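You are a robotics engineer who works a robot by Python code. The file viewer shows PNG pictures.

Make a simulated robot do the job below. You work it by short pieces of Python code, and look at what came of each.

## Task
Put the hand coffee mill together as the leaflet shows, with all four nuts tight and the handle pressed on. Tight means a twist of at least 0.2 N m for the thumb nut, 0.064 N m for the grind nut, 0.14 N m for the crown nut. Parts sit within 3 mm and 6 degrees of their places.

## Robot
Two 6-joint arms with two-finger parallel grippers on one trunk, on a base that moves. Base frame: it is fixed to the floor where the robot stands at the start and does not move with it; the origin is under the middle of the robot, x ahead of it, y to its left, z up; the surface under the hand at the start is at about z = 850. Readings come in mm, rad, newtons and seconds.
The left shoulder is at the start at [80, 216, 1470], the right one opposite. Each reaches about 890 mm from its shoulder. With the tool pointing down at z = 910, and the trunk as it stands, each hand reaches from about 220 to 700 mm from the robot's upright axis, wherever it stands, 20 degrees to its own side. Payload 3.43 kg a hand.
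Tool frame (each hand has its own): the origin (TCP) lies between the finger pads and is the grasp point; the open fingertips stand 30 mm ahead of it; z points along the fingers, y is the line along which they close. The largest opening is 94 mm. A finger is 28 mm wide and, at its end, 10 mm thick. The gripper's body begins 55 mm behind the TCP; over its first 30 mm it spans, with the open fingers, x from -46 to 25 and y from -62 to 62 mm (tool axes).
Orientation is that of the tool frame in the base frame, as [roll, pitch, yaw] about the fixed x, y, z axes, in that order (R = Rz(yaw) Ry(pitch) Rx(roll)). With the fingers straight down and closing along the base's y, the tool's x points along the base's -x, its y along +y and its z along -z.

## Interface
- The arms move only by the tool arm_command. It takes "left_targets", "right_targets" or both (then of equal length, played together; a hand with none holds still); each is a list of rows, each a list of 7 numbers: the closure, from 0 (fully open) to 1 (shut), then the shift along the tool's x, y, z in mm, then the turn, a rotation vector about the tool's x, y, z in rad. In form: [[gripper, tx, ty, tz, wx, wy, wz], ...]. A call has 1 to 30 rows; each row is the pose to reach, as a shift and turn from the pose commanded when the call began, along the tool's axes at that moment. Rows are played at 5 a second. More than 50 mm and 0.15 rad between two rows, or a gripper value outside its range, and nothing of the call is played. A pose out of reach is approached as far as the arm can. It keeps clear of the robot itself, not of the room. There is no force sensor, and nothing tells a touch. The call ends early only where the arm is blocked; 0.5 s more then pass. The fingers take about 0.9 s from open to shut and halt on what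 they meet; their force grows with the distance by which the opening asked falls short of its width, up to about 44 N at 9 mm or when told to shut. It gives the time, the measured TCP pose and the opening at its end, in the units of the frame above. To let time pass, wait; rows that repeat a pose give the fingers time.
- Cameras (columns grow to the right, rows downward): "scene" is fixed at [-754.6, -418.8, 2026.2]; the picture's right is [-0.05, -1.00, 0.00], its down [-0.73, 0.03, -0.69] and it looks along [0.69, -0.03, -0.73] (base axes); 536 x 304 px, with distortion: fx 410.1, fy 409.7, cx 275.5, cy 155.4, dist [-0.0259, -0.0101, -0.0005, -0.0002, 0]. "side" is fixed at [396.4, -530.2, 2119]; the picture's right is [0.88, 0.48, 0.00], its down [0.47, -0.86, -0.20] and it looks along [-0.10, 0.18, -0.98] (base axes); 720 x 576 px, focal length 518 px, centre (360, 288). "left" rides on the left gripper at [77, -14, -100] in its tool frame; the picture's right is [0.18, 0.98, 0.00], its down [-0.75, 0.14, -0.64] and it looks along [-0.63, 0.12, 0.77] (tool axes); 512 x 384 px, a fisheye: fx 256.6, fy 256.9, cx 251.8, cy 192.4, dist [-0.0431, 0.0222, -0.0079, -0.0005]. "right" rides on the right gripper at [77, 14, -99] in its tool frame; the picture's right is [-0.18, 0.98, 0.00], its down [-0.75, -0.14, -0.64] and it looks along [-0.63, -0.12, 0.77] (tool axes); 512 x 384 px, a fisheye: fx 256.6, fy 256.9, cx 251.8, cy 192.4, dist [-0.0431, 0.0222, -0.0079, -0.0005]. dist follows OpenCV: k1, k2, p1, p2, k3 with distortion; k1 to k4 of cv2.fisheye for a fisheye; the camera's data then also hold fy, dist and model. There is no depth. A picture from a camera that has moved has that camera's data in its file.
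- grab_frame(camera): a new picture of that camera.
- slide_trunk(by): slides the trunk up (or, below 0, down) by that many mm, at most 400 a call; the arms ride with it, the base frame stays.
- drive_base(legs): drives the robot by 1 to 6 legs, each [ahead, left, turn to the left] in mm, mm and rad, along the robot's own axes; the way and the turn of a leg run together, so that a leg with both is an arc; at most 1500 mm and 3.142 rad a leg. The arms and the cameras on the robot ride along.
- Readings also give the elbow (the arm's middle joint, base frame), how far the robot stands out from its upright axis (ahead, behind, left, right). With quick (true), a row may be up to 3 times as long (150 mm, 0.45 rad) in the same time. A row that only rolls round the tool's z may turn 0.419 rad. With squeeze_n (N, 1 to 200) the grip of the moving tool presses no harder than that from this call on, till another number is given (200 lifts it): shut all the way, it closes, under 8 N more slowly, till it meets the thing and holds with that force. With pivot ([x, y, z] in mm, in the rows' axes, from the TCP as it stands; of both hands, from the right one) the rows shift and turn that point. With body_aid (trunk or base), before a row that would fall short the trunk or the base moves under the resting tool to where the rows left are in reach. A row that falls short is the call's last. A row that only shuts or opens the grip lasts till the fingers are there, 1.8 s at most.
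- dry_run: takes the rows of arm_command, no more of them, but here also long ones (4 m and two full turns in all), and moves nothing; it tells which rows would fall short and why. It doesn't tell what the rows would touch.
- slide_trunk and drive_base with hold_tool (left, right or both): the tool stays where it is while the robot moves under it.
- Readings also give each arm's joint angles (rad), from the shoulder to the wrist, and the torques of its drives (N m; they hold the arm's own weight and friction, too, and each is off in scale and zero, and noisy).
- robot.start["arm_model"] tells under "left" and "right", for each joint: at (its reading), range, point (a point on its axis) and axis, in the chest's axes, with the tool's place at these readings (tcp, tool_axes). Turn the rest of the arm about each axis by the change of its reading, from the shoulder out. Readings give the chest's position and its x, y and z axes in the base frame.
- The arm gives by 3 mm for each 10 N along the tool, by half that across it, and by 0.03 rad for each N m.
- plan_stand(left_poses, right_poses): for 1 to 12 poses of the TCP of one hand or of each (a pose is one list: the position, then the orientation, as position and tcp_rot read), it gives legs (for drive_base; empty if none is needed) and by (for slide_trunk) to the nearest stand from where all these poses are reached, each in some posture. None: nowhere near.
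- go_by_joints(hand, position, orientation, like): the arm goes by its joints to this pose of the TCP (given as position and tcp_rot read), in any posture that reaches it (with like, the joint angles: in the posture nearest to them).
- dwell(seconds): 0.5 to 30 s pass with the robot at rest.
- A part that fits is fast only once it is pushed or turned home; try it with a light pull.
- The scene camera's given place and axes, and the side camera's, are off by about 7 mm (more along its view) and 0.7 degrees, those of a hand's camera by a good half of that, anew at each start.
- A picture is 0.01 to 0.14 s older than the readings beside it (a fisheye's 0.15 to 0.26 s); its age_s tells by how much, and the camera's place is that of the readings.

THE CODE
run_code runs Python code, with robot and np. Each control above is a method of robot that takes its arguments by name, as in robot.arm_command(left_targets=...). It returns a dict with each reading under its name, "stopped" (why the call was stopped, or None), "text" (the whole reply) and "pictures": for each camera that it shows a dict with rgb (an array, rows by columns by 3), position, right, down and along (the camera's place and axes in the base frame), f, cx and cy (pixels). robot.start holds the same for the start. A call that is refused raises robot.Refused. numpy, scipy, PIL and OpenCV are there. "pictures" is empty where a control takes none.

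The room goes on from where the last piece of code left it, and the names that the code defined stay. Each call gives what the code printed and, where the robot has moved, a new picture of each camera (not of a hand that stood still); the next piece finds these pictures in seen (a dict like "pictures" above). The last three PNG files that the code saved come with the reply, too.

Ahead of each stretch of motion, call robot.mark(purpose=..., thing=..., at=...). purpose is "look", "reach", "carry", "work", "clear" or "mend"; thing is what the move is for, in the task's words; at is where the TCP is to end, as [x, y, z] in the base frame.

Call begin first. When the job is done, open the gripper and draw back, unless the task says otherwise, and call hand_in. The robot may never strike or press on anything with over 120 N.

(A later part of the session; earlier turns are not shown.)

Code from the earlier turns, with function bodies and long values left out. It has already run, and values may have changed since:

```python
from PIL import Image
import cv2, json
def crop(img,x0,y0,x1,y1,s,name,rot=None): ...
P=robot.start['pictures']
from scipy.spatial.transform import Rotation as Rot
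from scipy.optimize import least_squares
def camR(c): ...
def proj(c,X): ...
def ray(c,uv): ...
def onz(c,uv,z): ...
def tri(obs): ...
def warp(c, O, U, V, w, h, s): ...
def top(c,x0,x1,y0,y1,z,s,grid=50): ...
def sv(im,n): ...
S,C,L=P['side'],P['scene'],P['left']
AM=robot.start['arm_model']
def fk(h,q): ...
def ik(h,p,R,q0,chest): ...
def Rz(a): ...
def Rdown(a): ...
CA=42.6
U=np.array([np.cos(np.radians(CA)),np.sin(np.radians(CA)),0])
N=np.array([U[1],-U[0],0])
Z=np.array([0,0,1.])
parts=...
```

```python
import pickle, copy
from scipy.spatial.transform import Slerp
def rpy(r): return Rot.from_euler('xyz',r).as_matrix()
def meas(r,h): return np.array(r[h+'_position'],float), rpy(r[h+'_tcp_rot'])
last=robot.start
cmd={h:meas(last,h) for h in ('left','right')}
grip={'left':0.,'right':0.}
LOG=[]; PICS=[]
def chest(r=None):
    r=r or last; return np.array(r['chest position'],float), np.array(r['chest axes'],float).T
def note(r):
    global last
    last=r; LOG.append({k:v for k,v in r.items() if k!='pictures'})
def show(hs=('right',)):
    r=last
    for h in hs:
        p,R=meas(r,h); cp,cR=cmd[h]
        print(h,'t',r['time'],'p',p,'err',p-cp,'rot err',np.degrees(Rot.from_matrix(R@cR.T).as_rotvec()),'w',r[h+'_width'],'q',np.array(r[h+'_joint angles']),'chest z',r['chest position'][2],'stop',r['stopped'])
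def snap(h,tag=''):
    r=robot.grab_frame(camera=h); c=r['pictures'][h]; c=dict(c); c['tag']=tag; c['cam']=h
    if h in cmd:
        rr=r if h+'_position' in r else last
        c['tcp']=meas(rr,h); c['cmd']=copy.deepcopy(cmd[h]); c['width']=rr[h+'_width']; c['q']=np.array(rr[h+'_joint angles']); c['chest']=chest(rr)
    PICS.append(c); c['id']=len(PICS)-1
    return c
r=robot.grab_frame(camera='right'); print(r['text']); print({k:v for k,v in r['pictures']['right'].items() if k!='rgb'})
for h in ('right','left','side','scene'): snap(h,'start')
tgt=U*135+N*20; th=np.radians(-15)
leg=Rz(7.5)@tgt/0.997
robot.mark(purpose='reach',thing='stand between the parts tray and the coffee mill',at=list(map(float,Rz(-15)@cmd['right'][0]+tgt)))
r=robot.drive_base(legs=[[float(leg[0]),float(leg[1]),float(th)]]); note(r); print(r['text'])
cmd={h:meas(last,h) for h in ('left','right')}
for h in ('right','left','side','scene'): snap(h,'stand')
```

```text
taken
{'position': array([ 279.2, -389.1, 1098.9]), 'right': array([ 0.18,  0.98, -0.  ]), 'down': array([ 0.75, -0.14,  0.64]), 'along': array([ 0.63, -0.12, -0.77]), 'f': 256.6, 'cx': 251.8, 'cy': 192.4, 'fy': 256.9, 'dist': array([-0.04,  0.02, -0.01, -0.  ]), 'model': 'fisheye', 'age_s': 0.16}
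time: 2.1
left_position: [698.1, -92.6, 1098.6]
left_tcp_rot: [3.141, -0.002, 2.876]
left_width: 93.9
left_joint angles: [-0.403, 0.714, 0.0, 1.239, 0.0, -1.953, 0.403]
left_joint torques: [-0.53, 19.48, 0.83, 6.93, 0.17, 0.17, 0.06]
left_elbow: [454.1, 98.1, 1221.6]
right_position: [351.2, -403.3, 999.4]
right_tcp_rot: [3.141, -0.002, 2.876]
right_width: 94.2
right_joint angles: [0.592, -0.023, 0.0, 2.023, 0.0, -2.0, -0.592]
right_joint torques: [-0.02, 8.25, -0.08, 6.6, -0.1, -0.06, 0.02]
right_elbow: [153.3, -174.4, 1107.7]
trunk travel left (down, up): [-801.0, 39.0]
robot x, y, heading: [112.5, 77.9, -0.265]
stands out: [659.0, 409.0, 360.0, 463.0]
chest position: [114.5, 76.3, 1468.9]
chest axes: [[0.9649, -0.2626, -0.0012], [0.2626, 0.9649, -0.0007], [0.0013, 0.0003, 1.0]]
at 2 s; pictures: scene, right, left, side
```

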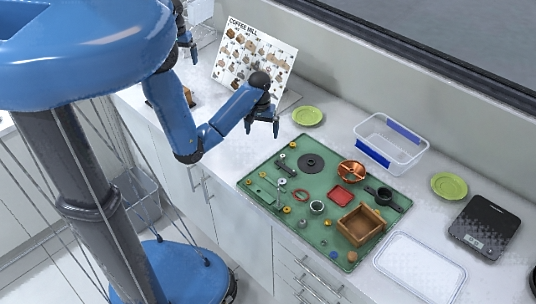

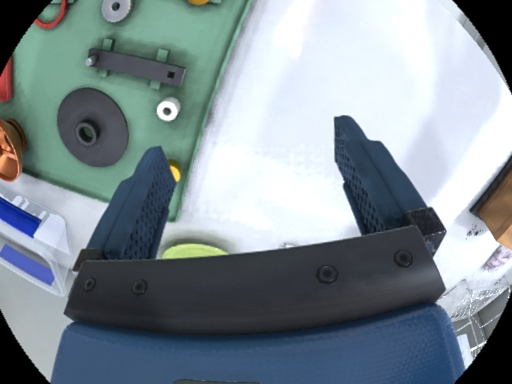

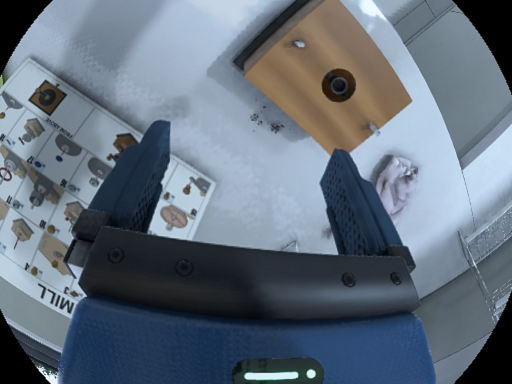

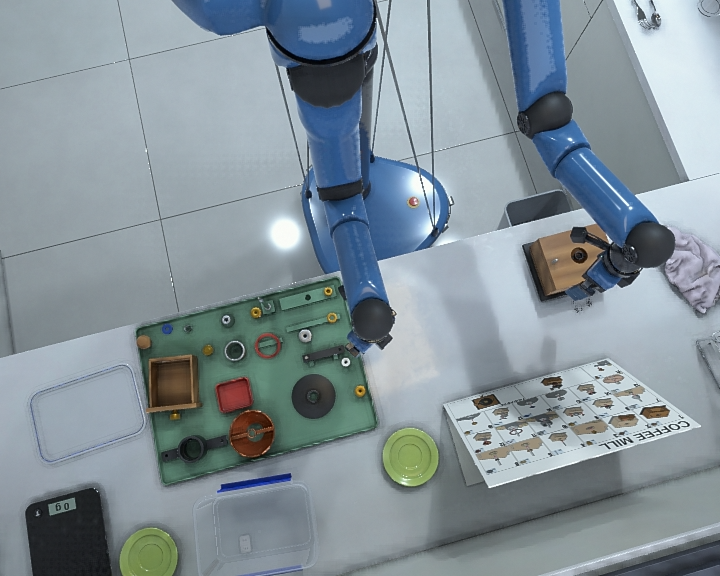

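```python
def rowsof(h,poses):
    p0,R0=cmd[h]; rows=[]
    for p,R,g in poses:
        rows.append([float(np.clip(g,0,1))]+list(map(float,R0.T@(p-p0)))+list(map(float,Rot.from_matrix(R0.T@R).as_rotvec())))
    return rows
def dense(h,wps,blend=30):
    pts=[(cmd[h][0],cmd[h][1],grip[h])]
    for w in wps:
        p=np.asarray(w[0],float); R=w[1] if len(w)>1 and w[1] is not None else pts[-1][1]; g=w[2] if len(w)>2 and w[2] is not None else pts[-1][2]
        pts.append((p,R,g))
    Ps=[pts[0][0]];Qs=[Rot.from_matrix(pts[0][1])];Gs=[pts[0][2]]
    for a,b in zip(pts[:-1],pts[1:]):
        rv=Rot.from_matrix(a[1].T@b[1]).as_rotvec()
        n=max(2,int(max(np.linalg.norm(b[0]-a[0]),np.linalg.norm(rv)*300)/1.0))
        for s in np.arange(1,n+1)/n:
            Ps.append(a[0]+(b[0]-a[0])*s); Qs.append(Rot.from_matrix(a[1])*Rot.from_rotvec(rv*s)); Gs.append(a[2]+(b[2]-a[2])*s)
    Ps=np.array(Ps); n=len(Ps)
    if blend and len(pts)>2:
        P2=Ps.copy()
        for i in range(n):
            k=min(blend,i,n-1-i); P2[i]=Ps[i-k:i+k+1].mean(0)
        Ps=P2
    return Ps,Qs,np.array(Gs)
def plan(h,wps,v=45,w=0.135,blend=30,n=None,vend=None):
    Ps,Qs,Gs=dense(h,wps,blend)
    Q=Rot.concatenate(Qs)
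    dp=np.linalg.norm(np.diff(Ps,axis=0),axis=1); da=(Q[:-1].inv()*Q[1:]).magnitude()
    c=np.maximum(np.maximum(dp/v,da/w),1e-6)
    # ease in and out
    cs=np.cumsum(c); tot=cs[-1]; d0=cs-c/2; d1=tot-d0
    sp=np.minimum(1,np.minimum(np.sqrt(d0/0.6+0.05),np.sqrt(d1/0.9+0.03)))
    T=np.r_[0,np.cumsum(c/sp)]
    m=n or max(1,int(np.ceil(T[-1])))
    out=[]
    for t in np.arange(1,m+1)/m*T[-1]:
        x=np.interp(t,T,np.arange(len(T))); i=min(int(x),len(T)-2); f=x-i
        R=(Qs[i]*Rot.from_rotvec((Qs[i].inv()*Qs[i+1]).as_rotvec()*f)).as_matrix()
        out.append((Ps[i]*(1-f)+Ps[i+1]*f,R,Gs[i]*(1-f)+Gs[i+1]*f))
    return out
def play(pl,quiet=False,**kw):
    n=len(next(iter(pl.values())))
    k=int(np.ceil(n/30)); cuts=np.linspace(0,n,k+1).astype(int)
    for a,b in zip(cuts[:-1],cuts[1:]):
        args={h+'_targets':rowsof(h,v[a:b]) for h,v in pl.items()}
        r=robot.arm_command(**args,**kw); note(r)
        for h,v in pl.items():
            cmd[h]=(v[b-1][0].copy(),v[b-1][1].copy()); grip[h]=float(v[b-1][2])
        if r['stopped']:
            print('STOPPED',r['text'])
            for h in pl: cmd[h]=meas(r,h)
            break
    if not quiet: show(tuple(pl))
    return r
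def go(wps,h='right',v=45,w=0.135,blend=30,quiet=False,**kw):
    return play({h:plan(h,wps,v,w,blend)},quiet,**kw)
def go2(wr,wl,v=45,w=0.135,blend=30,**kw):
    a=plan('right',wr,v,w,blend); b=plan('left',wl,v,w,blend); n=max(len(a),len(b))
    return play({'right':plan('right',wr,v,w,blend,n),'left':plan('left',wl,v,w,blend,n)},**kw)
def check(h,poses,ch=None,every=3):
    ch=ch or chest(); q=np.array(last[h+'_joint angles'])
    for i,(p,R,g) in enumerate(poses):
        q,e=ik(h,p,R,q,ch)
        if i%every==0 or i==len(poses)-1 or e>1:
            pts=fk(h,q)[2]
            print(i,np.round(p),'q',q[[0,1,3,4,5,6]],'e %.1f'%e,'elb',np.round(ch[0]+ch[1]@pts[3]),'wr',np.round(ch[0]+ch[1]@pts[5]))
def dry(h,poses):
    r=robot.dry_run(**{h+'_targets':rowsof(h,poses[:30])}); print(r['text'])
def Rtilt(a,t):
    # as Rdown(a), with the fingers swung t degrees forward (away from the camera's side)
    return Rz(a)@Rot.from_euler('y',-t,degrees=True).as_matrix()@np.diag([-1.,1,-1])
CAMT={'right':np.array([77,14,-99.]),'left':np.array([77,-14,-100.])}
def mark(purpose,thing,at): robot.mark(purpose=purpose,thing=thing,at=[float(x) for x in at])
Cs=np.array([784,-370,984.]); e2=N*.5+Z*.866; ns=-N*.866+Z*.5
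AN=CA-90
def leafpose(du,dv,dist,yaw,t=35):
    R=Rtilt(AN+yaw,t); cam=Cs+U*du+e2*dv+ns*dist
    return cam-R@CAMT['right'],R
LP=[leafpose(100,10,200,8),leafpose(-5,10,195,0),leafpose(-125,10,195,0)]
for p,R in LP:
    tips=[p+R@np.array([x,y,30]) for x in(-14,14) for y in (-57,57)]
    print(p,min((t-Cs)@ns for t in tips))
pr=plan('right',[((470,-330,1020),Rtilt(-25,15)),LP[0]]); check('right',pr); dry('right',pr)
MILL=np.array([698,0,934.])
Rl=Rtilt(-60,0); pl_=plan('left',[(MILL+U*150-N*190+Z*130,Rl)]); check('left',pl_)
```

```text
[ 827.49 -265.4  1055.73] 37.3176339922446
[ 740.22 -350.46 1053.23] 39.62322698457349
[ 651.89 -431.69 1053.23] 39.62322698457339
0 [ 373. -390. 1003.] q [ 0.53 -0.03  2.05  0.02 -1.97 -0.49] e 0.0 elb [ 152. -170. 1106.] wr [ 364. -386. 1208.]
3 [ 482. -329. 1021.] q [ 0.21 -0.01  2.05  0.01 -1.77 -0.02] e 0.0 elb [ 166. -169. 1106.] wr [ 432. -305. 1218.]
6 [ 606. -305. 1034.] q [ 0.    0.22  1.78 -0.11 -1.62  0.24] e 0.0 elb [ 246. -183. 1124.] wr [ 539. -264. 1223.]
9 [ 730. -283. 1046.] q [-0.13  0.49  1.37 -0.24 -1.41  0.47] e 0.0 elb [ 337. -180. 1167.] wr [ 649. -223. 1224.]
12 [ 827. -265. 1056.] q [-0.2   0.79  0.84 -0.38 -1.14  0.7 ] e 0.0 elb [ 418. -171. 1241.] wr [ 737. -191. 1224.]
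every row is in reach
0 [ 697.  -67. 1096.] q [-0.37  0.66  1.33 -0.   -1.99  0.31] e 0.0 elb [ 451.  114. 1206.] wr [ 697.  -67. 1301.]
1 [ 694.  -25. 1092.] q [-0.31  0.58  1.45 -0.   -2.01  0.15] e 6.9 elb [ 440.  139. 1185.] wr [ 693.  -24. 1293.]
2 [ 692.   17. 1087.] q [-0.24  0.5   1.56 -0.   -2.01 -0.02] e 14.5 elb [ 427.  164. 1168.] wr [ 688.   19. 1284.]
3 [ 690.   59. 1083.] q [-0.17  0.43  1.65 -0.   -2.01 -0.19] e 19.6 elb [ 414.  186. 1154.] wr [ 682.   63. 1276.]
4 [ 687.  101. 1079.] q [-0.09  0.36  1.73 -0.   -2.01 -0.37] e 22.7 elb [ 401.  207. 1143.] wr [ 677.  105. 1270.]
5 [ 685.  143. 1074.] q [-0.    0.32  1.79 -0.   -2.01 -0.55] e 24.2 elb [ 390.  224. 1136.] wr [ 672.  146. 1265.]
6 [ 683.  185. 1070.] q [ 0.09  0.28  1.83 -0.   -2.01 -0.74] e 24.4 elb [ 381.  239. 1131.] wr [ 669.  187. 1260.]
7 [ 681.  223. 1066.] q [ 0.17  0.26  1.85 -0.   -2.01 -0.91] e 23.8 elb [ 375.  252. 1128.] wr [ 666.  225. 1257.]
8 [ 680.  241. 1064.] q [ 0.21  0.25  1.85 -0.   -2.01 -1.  ] e 23.2 elb [ 373.  257. 1127.] wr [ 666.  242. 1255.]
at 2 s; pictures: scene, side
```

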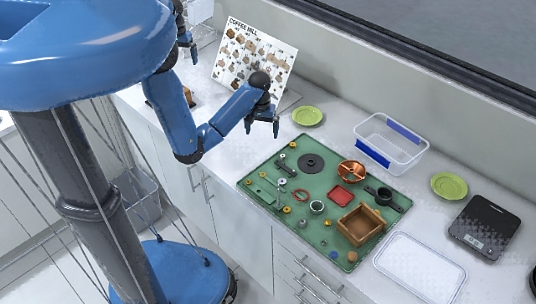

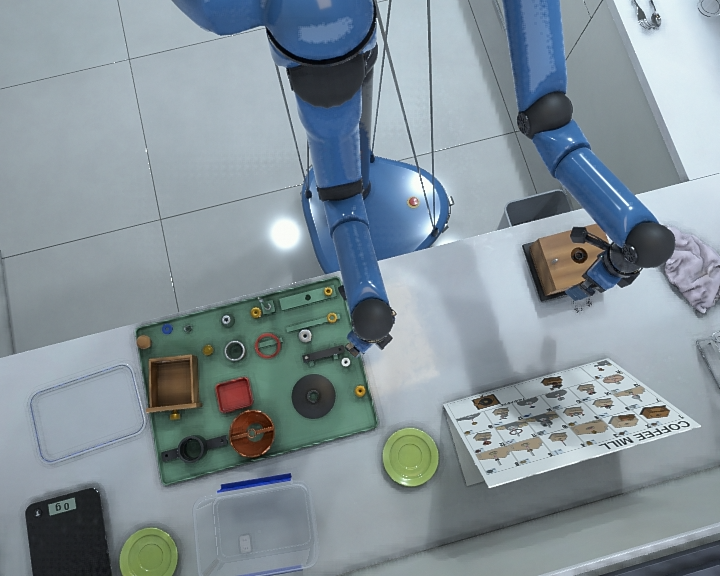

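```python
def obspose(target,az,dist,elev,alpha):
    los=Rz(az)@np.array([np.cos(np.radians(elev)),0,-np.sin(np.radians(elev))])
    cam=np.asarray(target,float)-los*dist
    R=Rtilt(az,90-elev-alpha)
    return cam-R@CAMT['left'],R
FRONT=MILL-N*62; FRONT[2]=895
OB1=obspose(FRONT,-100,325,24,17)
print(OB1[0],(OB1[0]-MILL)@U,(OB1[0]-MILL)@N)
pl_=plan('left',[((700,60,1090),Rtilt(-50,25)),OB1]); check('left',pl_,every=2); dry('left',pl_)
```

```text
[ 699.5   211.53 1019.7 ] 144.28045429033645 -154.6876975534812
0 [ 698.  -76. 1098.] q [-0.38  0.65  1.35 -0.   -1.95  0.31] e 0.0 elb [ 447.  113. 1204.] wr [ 690.  -70. 1302.]
2 [ 699.  -22. 1095.] q [-0.29  0.48  1.63  0.03 -1.91  0.02] e 0.0 elb [ 419.  158. 1165.] wr [ 667.    5. 1295.]
4 [ 700.   32. 1092.] q [-0.15  0.34  1.82  0.14 -1.82 -0.28] e 0.0 elb [ 390.  200. 1139.] wr [ 650.   84. 1284.]
6 [ 700.   80. 1081.] q [ 0.02  0.25  1.88  0.34 -1.75 -0.61] e 0.0 elb [ 369.  233. 1127.] wr [ 650.  162. 1262.]
8 [ 700.  121. 1062.] q [ 0.19  0.23  1.79  0.57 -1.75 -0.95] e 0.0 elb [ 366.  255. 1124.] wr [ 667.  233. 1230.]
10 [ 700.  163. 1042.] q [ 0.34  0.27  1.63  0.75 -1.82 -1.3 ] e 0.0 elb [ 380.  274. 1129.] wr [ 691.  298. 1196.]
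12 [ 700.  202. 1024.] q [ 0.45  0.36  1.4   0.85 -1.93 -1.64] e 0.0 elb [ 406.  293. 1142.] wr [ 719.  353. 1162.]
13 [ 700.  212. 1020.] q [ 0.47  0.38  1.33  0.85 -1.95 -1.72] e 0.0 elb [ 414.  298. 1146.] wr [ 726.  364. 1154.]
every row is in reach
at 2 s; pictures: scene, side
```

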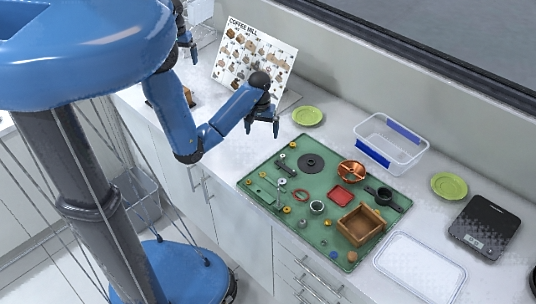

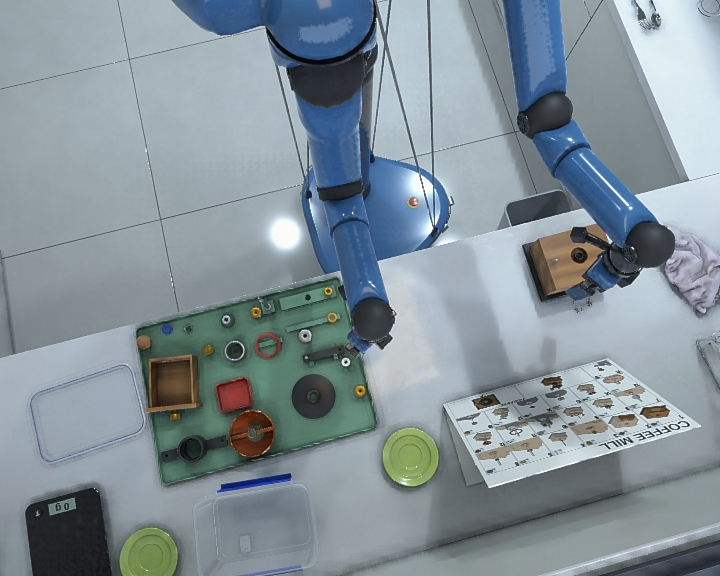

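```python
mark('look','leaflet',LP[0][0])
go2([((470,-330,1020),Rtilt(-25,15)),LP[0]],[((700,60,1090),Rtilt(-50,25)),OB1])
c=snap('right','leaf0'); l=snap('left','ob1')
def leaf(c,s=3.2): return warp(c,Cs+U*225+e2*160,-U,-e2,450,320,s)
sv(leaf(c),'a.png'); crop(l['rgb'],128,0,384,192,5,'b.png')
for cc in PICS:
    if 'tcp' in cc:
        p,R=cc['tcp']; print(cc['cam'],cc['tag'],R.T@(cc['position']-p),np.round(R.T@cc['along'],4).tolist(),np.round(R.T@cc['right'],4).tolist())
```

```text
right t 5.5 p [ 824.  -265.7 1058.1] err [-3.49 -0.3   2.37] rot err [-0.24 -0.18  0.01] w 94.2 q [-0.2   0.79  0.    0.85 -0.38 -1.15  0.69] chest z 1468.9 stop None
left t 5.5 p [ 697.8  211.6 1020.7] err [-1.7   0.07  1.  ] rot err [-0.31 -0.16 -0.06] w 93.9 q [ 0.48  0.38  0.    1.33  0.86 -1.95 -1.72] chest z 1468.9 stop None
right start [ 77.79  11.5  -99.48] [-0.6317, -0.1204, 0.7658] [-0.1849, 0.9828, 0.002]
left start [  75.61  -14.81 -100.52] [-0.6321, 0.1186, 0.7657] [0.1825, 0.9832, -0.0015]
right stand [ 76.17  12.66 -99.94] [-0.6313, -0.1193, 0.7663] [-0.1837, 0.983, 0.0015]
left stand [ 77.14 -14.24 -97.75] [-0.6316, 0.1169, 0.7665] [0.1836, 0.983, 0.0012]
right leaf0 [ 76.48  14.62 -99.13] [-0.6297, -0.1176, 0.7678] [-0.184, 0.9829, -0.0003]
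left ob1 [ 77.69 -14.67 -99.07] [-0.63, 0.1195, 0.7674] [0.1839, 0.983, -0.002]
at 6 s; pictures: scene, right, left, side, a.png, b.png
```

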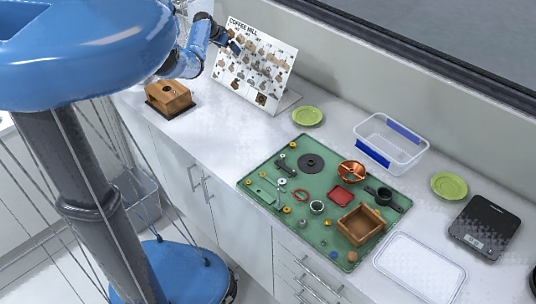

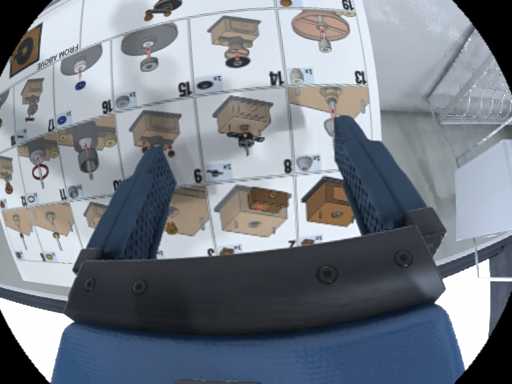

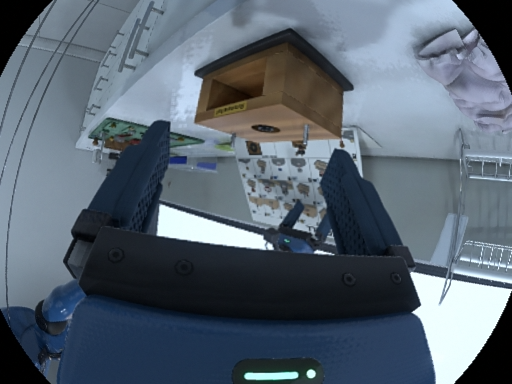

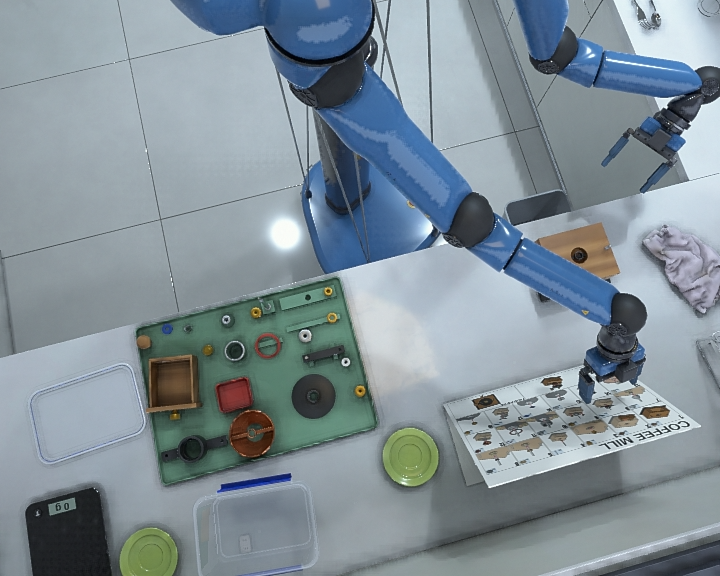

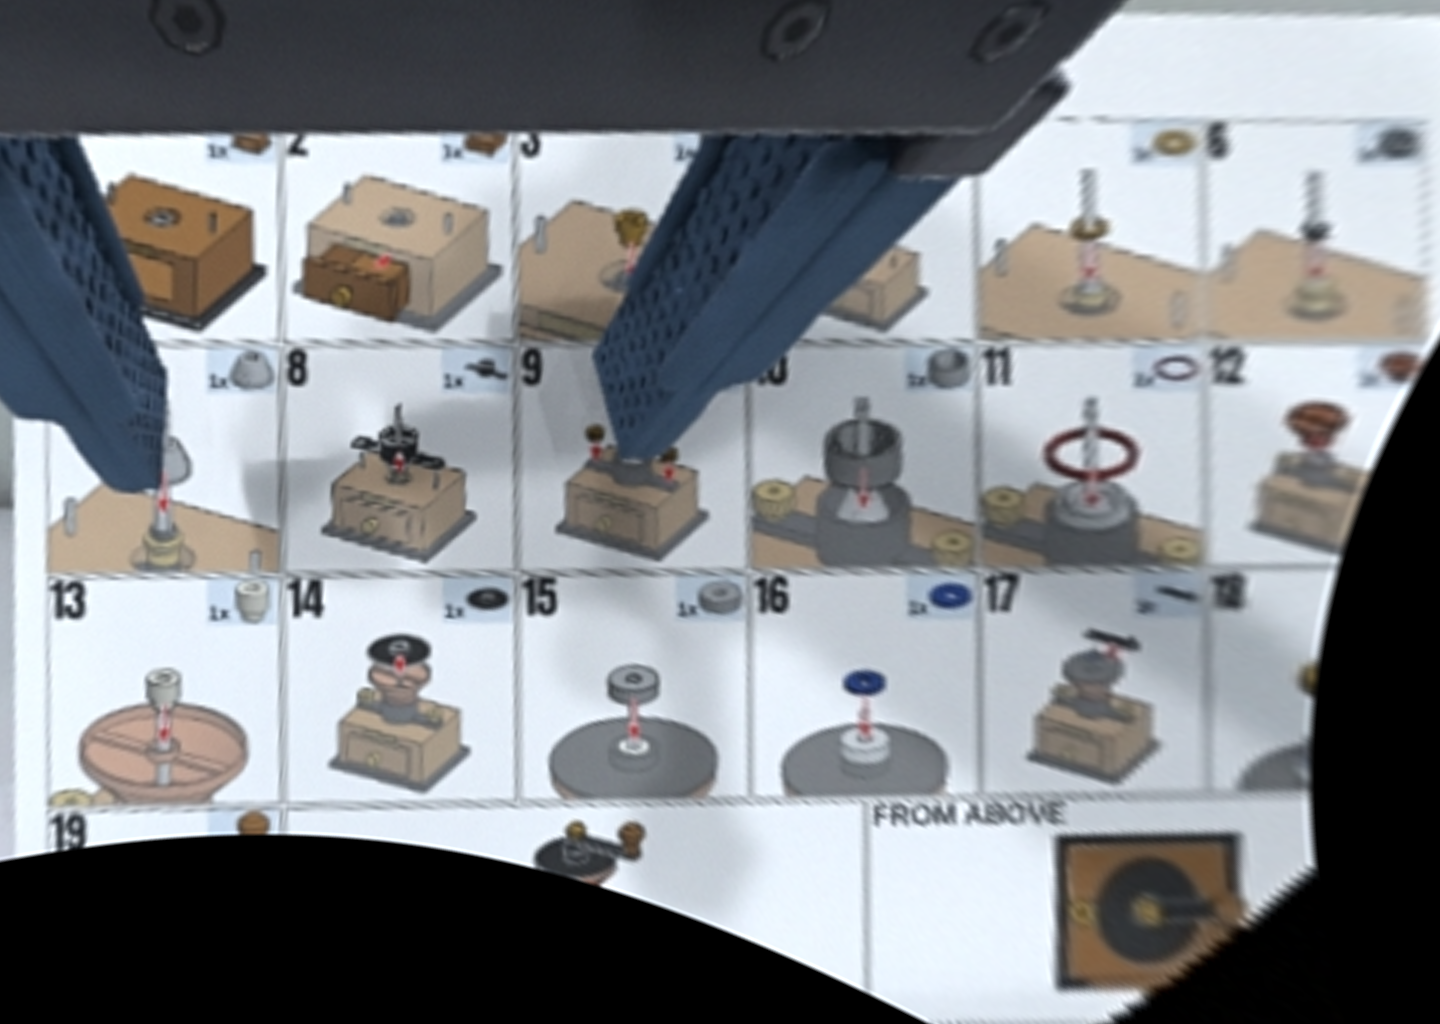

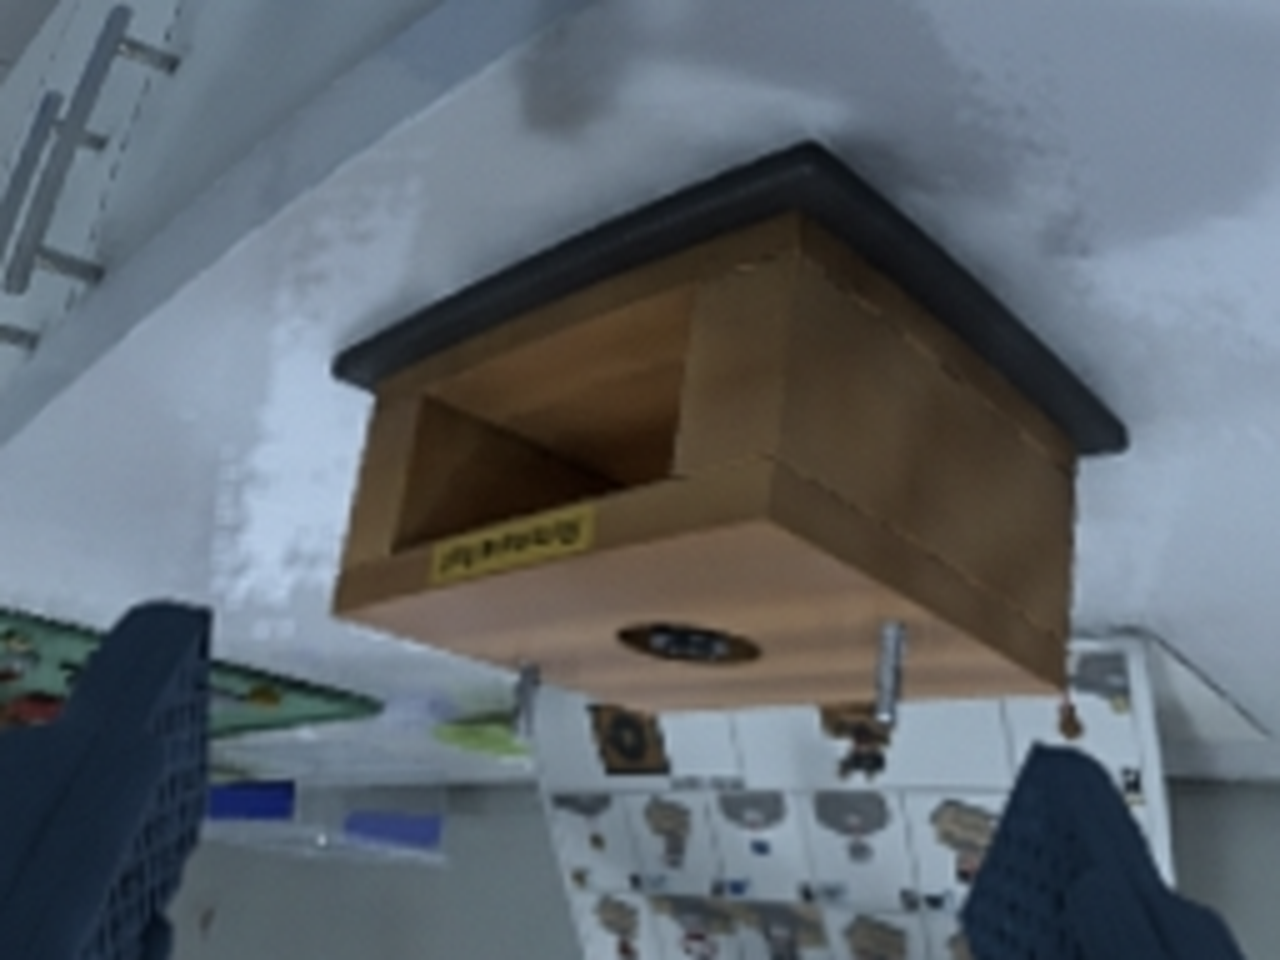

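```python
LP[1]=leafpose(-10,18,192,0); LP[2]=leafpose(-105,-45,190,0)
mark('look','leaflet',LP[1][0])
go([LP[1]]); c1=snap('right','leaf1')
mark('look','leaflet',LP[2][0])
go([LP[2]]); c2=snap('right','leaf2')
sv(warp(c1,Cs+U*90+e2*135,-U,-e2,215,225,6),'a.png')
sv(warp(c2,Cs+U*90+e2*70,-U,-e2,310,225,4.6),'b.png')
sv(warp(PICS[2*4+0],Cs+U*215+e2*135,-U,-e2,225,235,6),'c.png')
```

```text
right t 6.8 p [ 740.7 -358.7 1060. ] err [-0.31  0.01  1.34] rot err [ 0.18 -0.12  0.36] w 94.2 q [-0.04  0.56  0.    1.27 -0.34 -1.32  0.6 ] chest z 1468.9 stop None
right t 8.0 p [ 650.7 -400.6 1004.9] err [-0.23  0.5   1.8 ] rot err [-0.01 -0.17  0.24] w 94.2 q [ 0.09  0.32  0.    1.49 -0.27 -1.25  0.48] chest z 1468.9 stop None
at 8 s; pictures: scene, right, side, a.png, b.png, c.png
```

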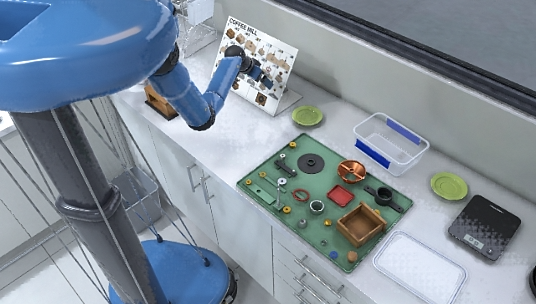

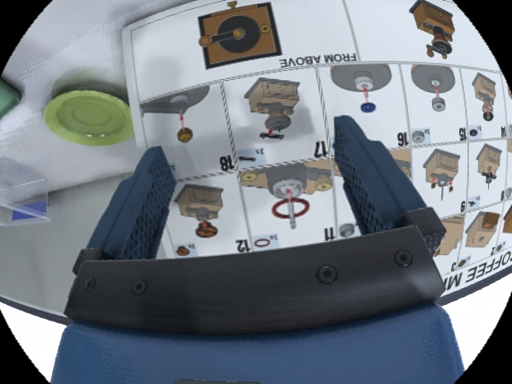

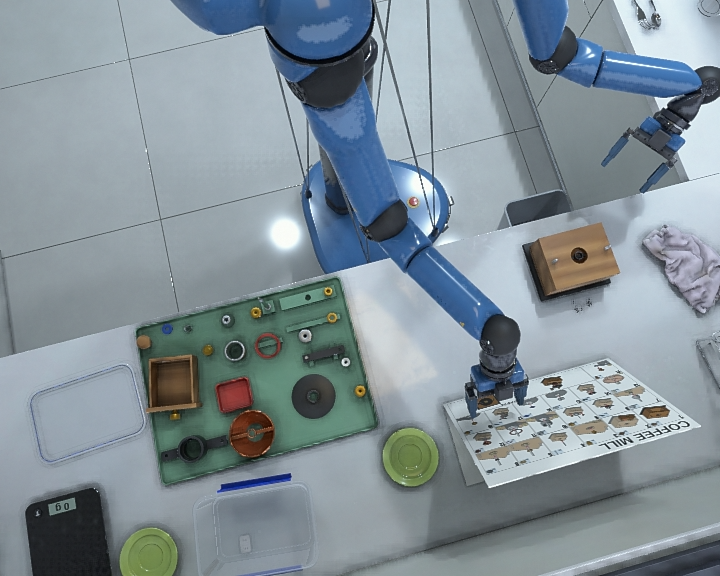

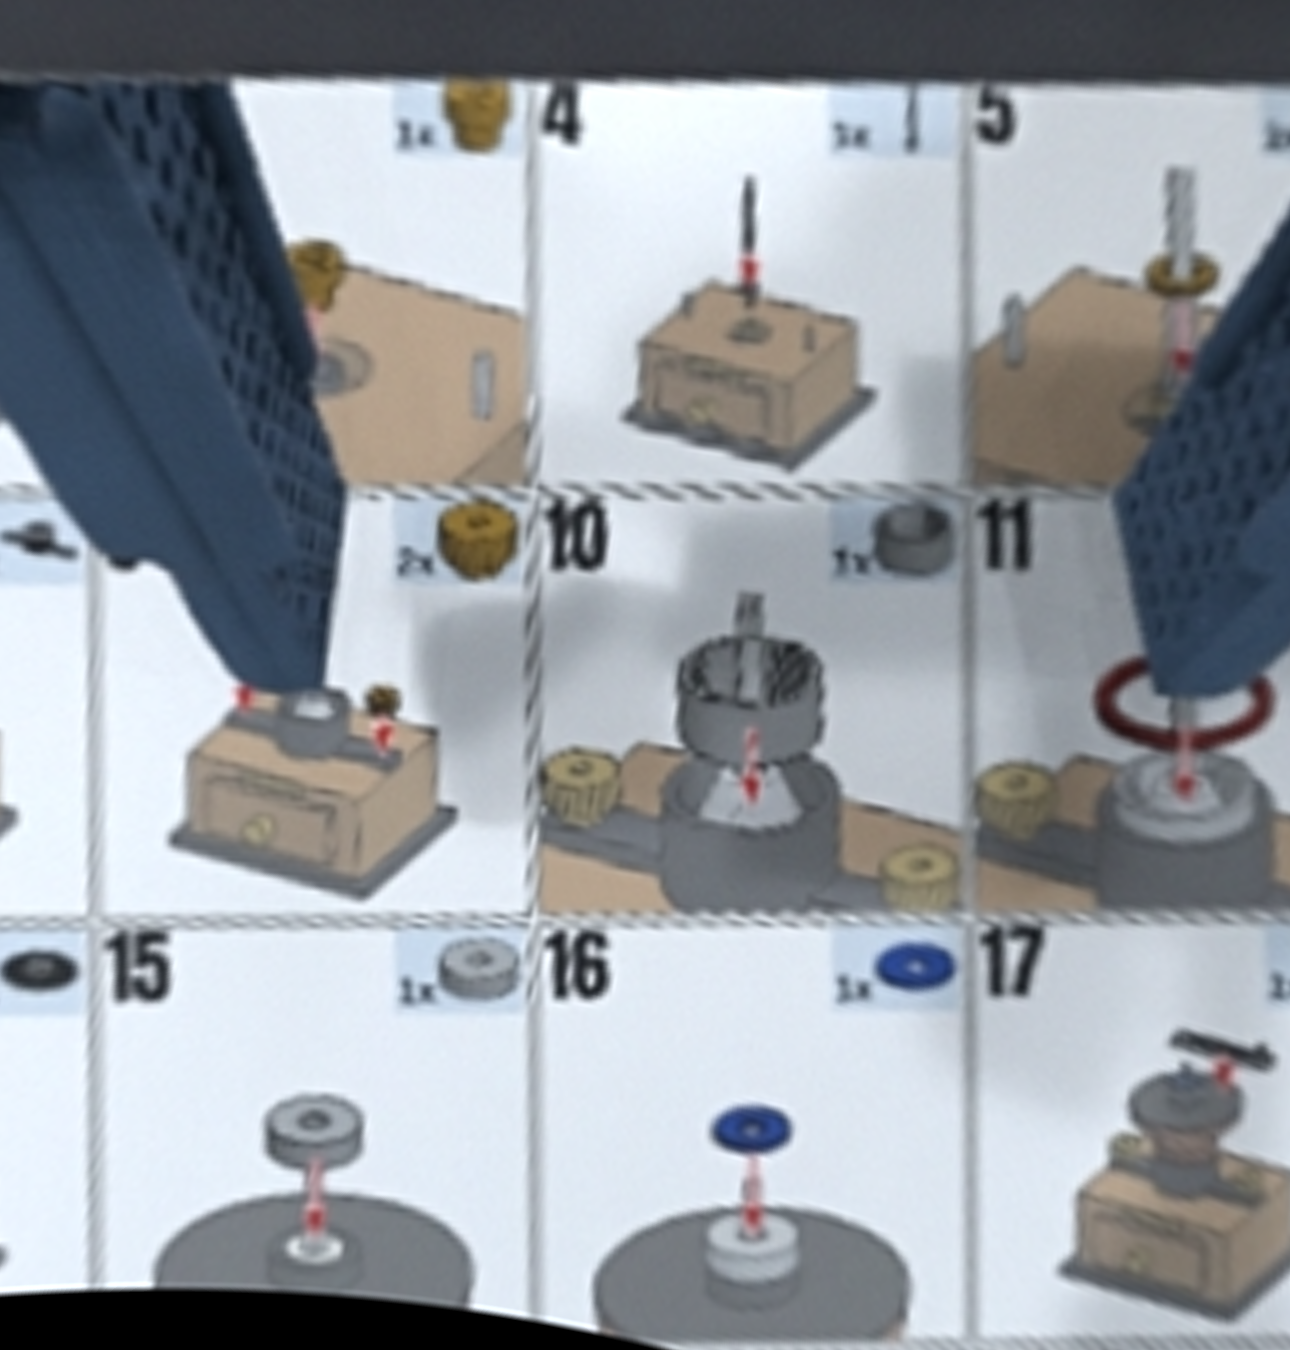

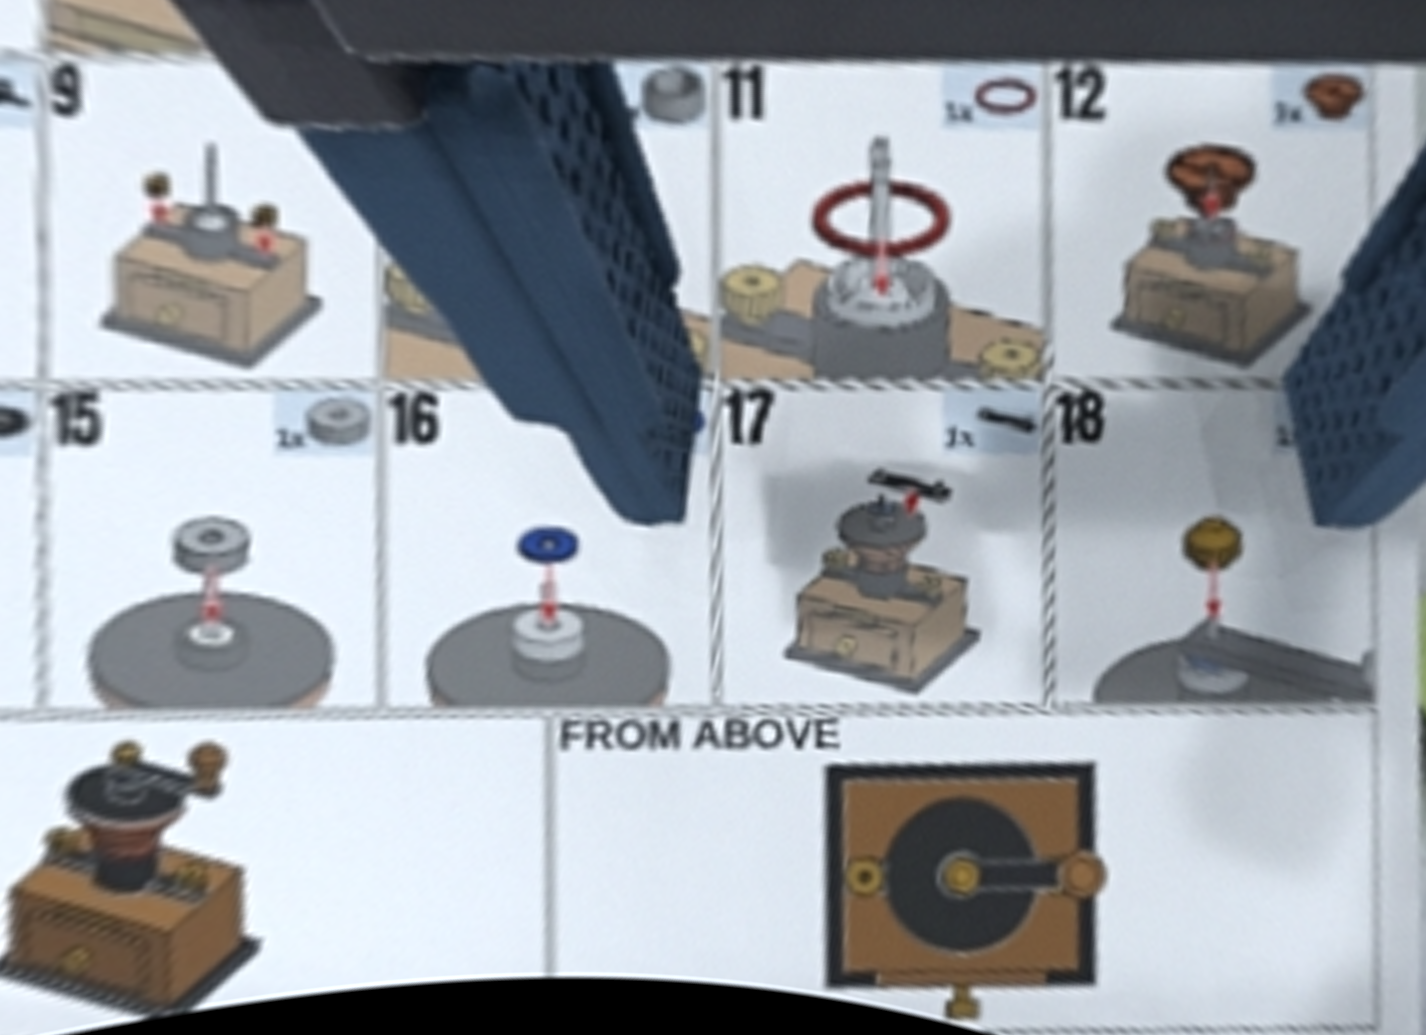

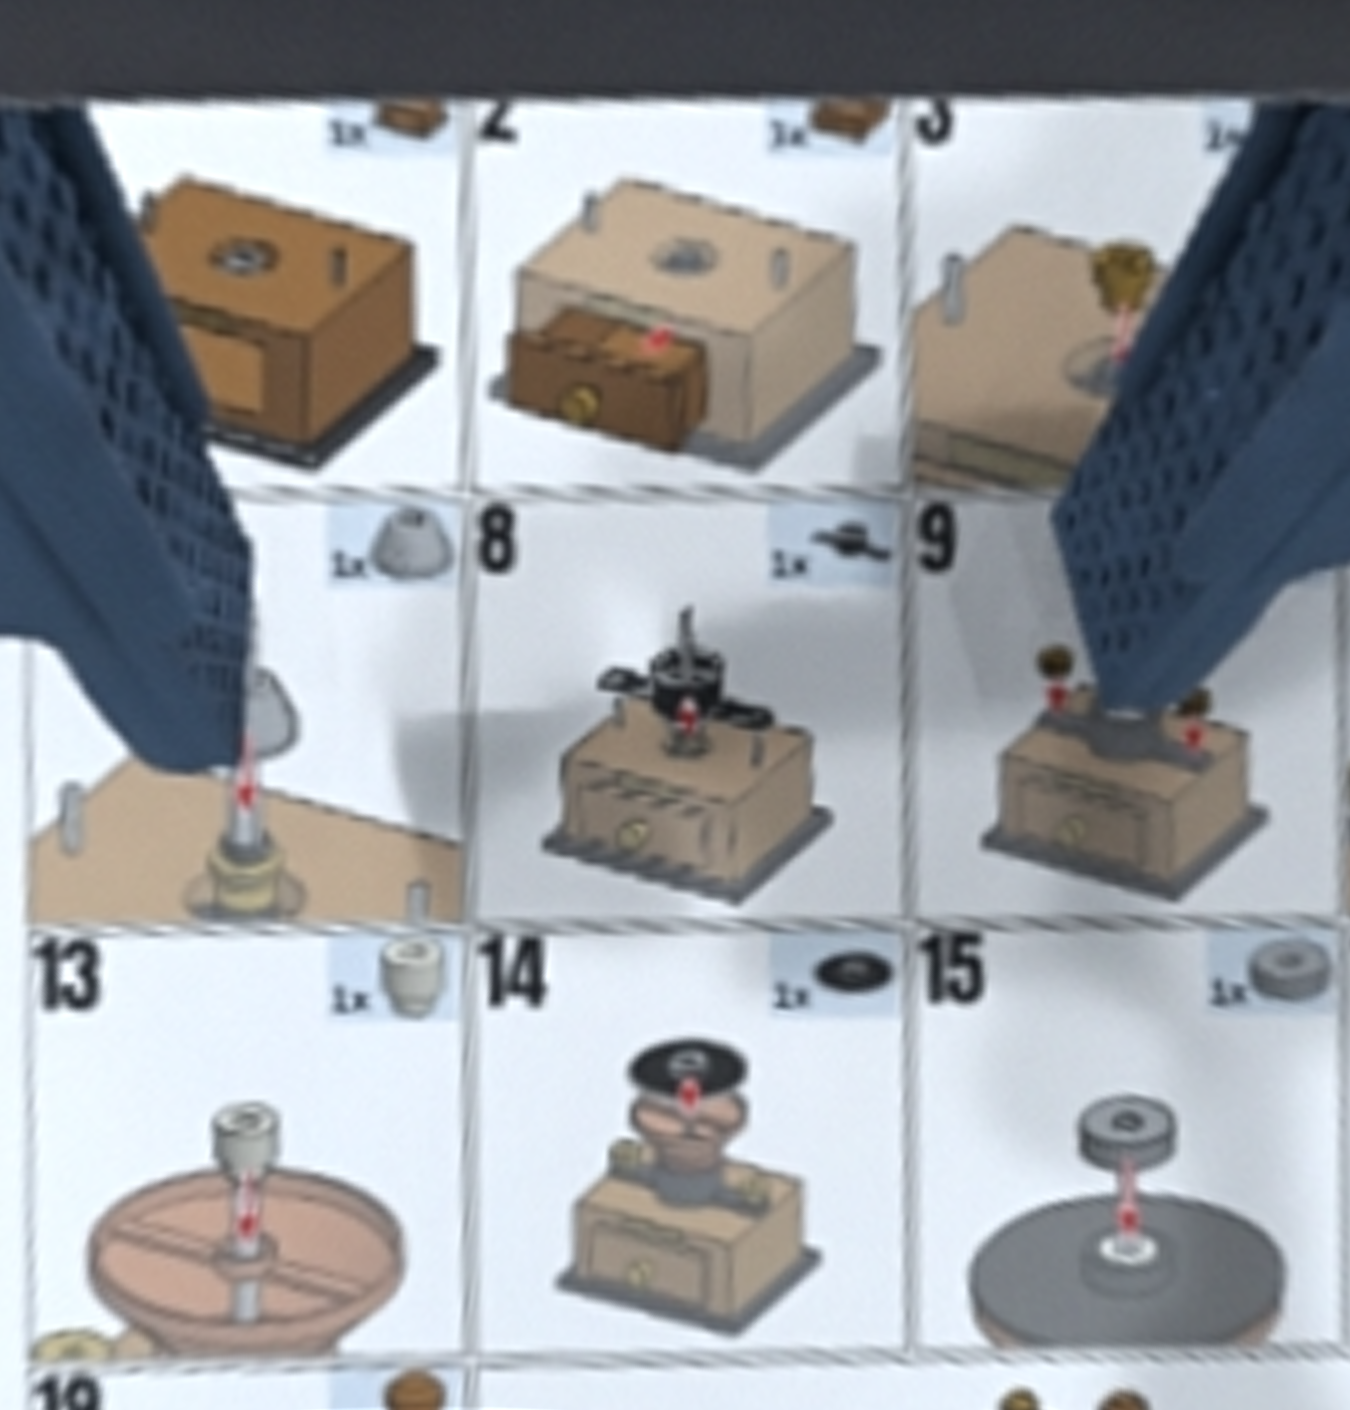

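```python
def W(u,n,z): return U*u+N*n+Z*z
def un(p): p=np.asarray(p,float); return np.array([p@U,p@N,p[2]])
print('shaft top',tri([(S,(259,298)),(C,(278.4,181.6))]))
w1=[(W(120,600,1000),Rtilt(-70,18)),(W(-105,530,975),Rdown(-115))]
pp=plan('right',w1); check('right',pp)
mark('reach','drawer',W(-490,575,990))
go(w1); t1=snap('right','tray1')
go([(W(-290,555,975),Rdown(-130))]); t2=snap('right','tray2')
crop(t1['rgb'],0,0,512,270,3,'a.png'); crop(t2['rgb'],0,0,512,270,3,'b.png')
```

```text
shaft top (array([ 100.41, -461.22,  993.89]), [array([-2. ,  2.7]), array([-2.3, -0.2])])
0 [ 624. -394. 1003.] q [ 0.09  0.27  1.56 -0.28 -1.34  0.54] e 0.0 elb [ 258. -200. 1130.] wr [ 555. -310. 1176.]
3 [ 498. -365. 1000.] q [ 0.15  0.08  1.87 -0.23 -1.72  0.74] e 0.0 elb [ 193. -180. 1111.] wr [ 475. -305. 1194.]
6 [ 395. -407.  988.] q [ 0.44 -0.02  1.97 -0.11 -1.82  0.85] e 0.0 elb [ 155. -172. 1106.] wr [ 390. -373. 1190.]
9 [ 297. -454.  977.] q [ 0.8  -0.03  1.95 -0.01 -1.91  0.88] e 0.0 elb [ 146. -177. 1106.] wr [ 297. -449. 1182.]
10 [ 281. -461.  975.] q [ 0.86 -0.02  1.94  0.   -1.92  0.89] e 0.0 elb [ 146. -181. 1106.] wr [ 282. -461. 1180.]
right t 10.8 p [ 280.2 -461.5  974.2] err [-1.25 -0.3  -0.8 ] rot err [ 0.04 -0.05  0.03] w 94.2 q [ 0.86 -0.02  0.    1.94  0.   -1.92  0.88] chest z 1469.5 stop None
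right t 12.4 p [ 160.2 -604.6  976. ] err [-2.    0.23  1.  ] rot err [ 0.07 -0.18  0.25] w 94.2 q [ 1.25  0.28  0.    1.55  0.   -1.84  0.75] chest z 1469.5 stop None
at 12 s; pictures: scene, right, side, a.png, b.png
```

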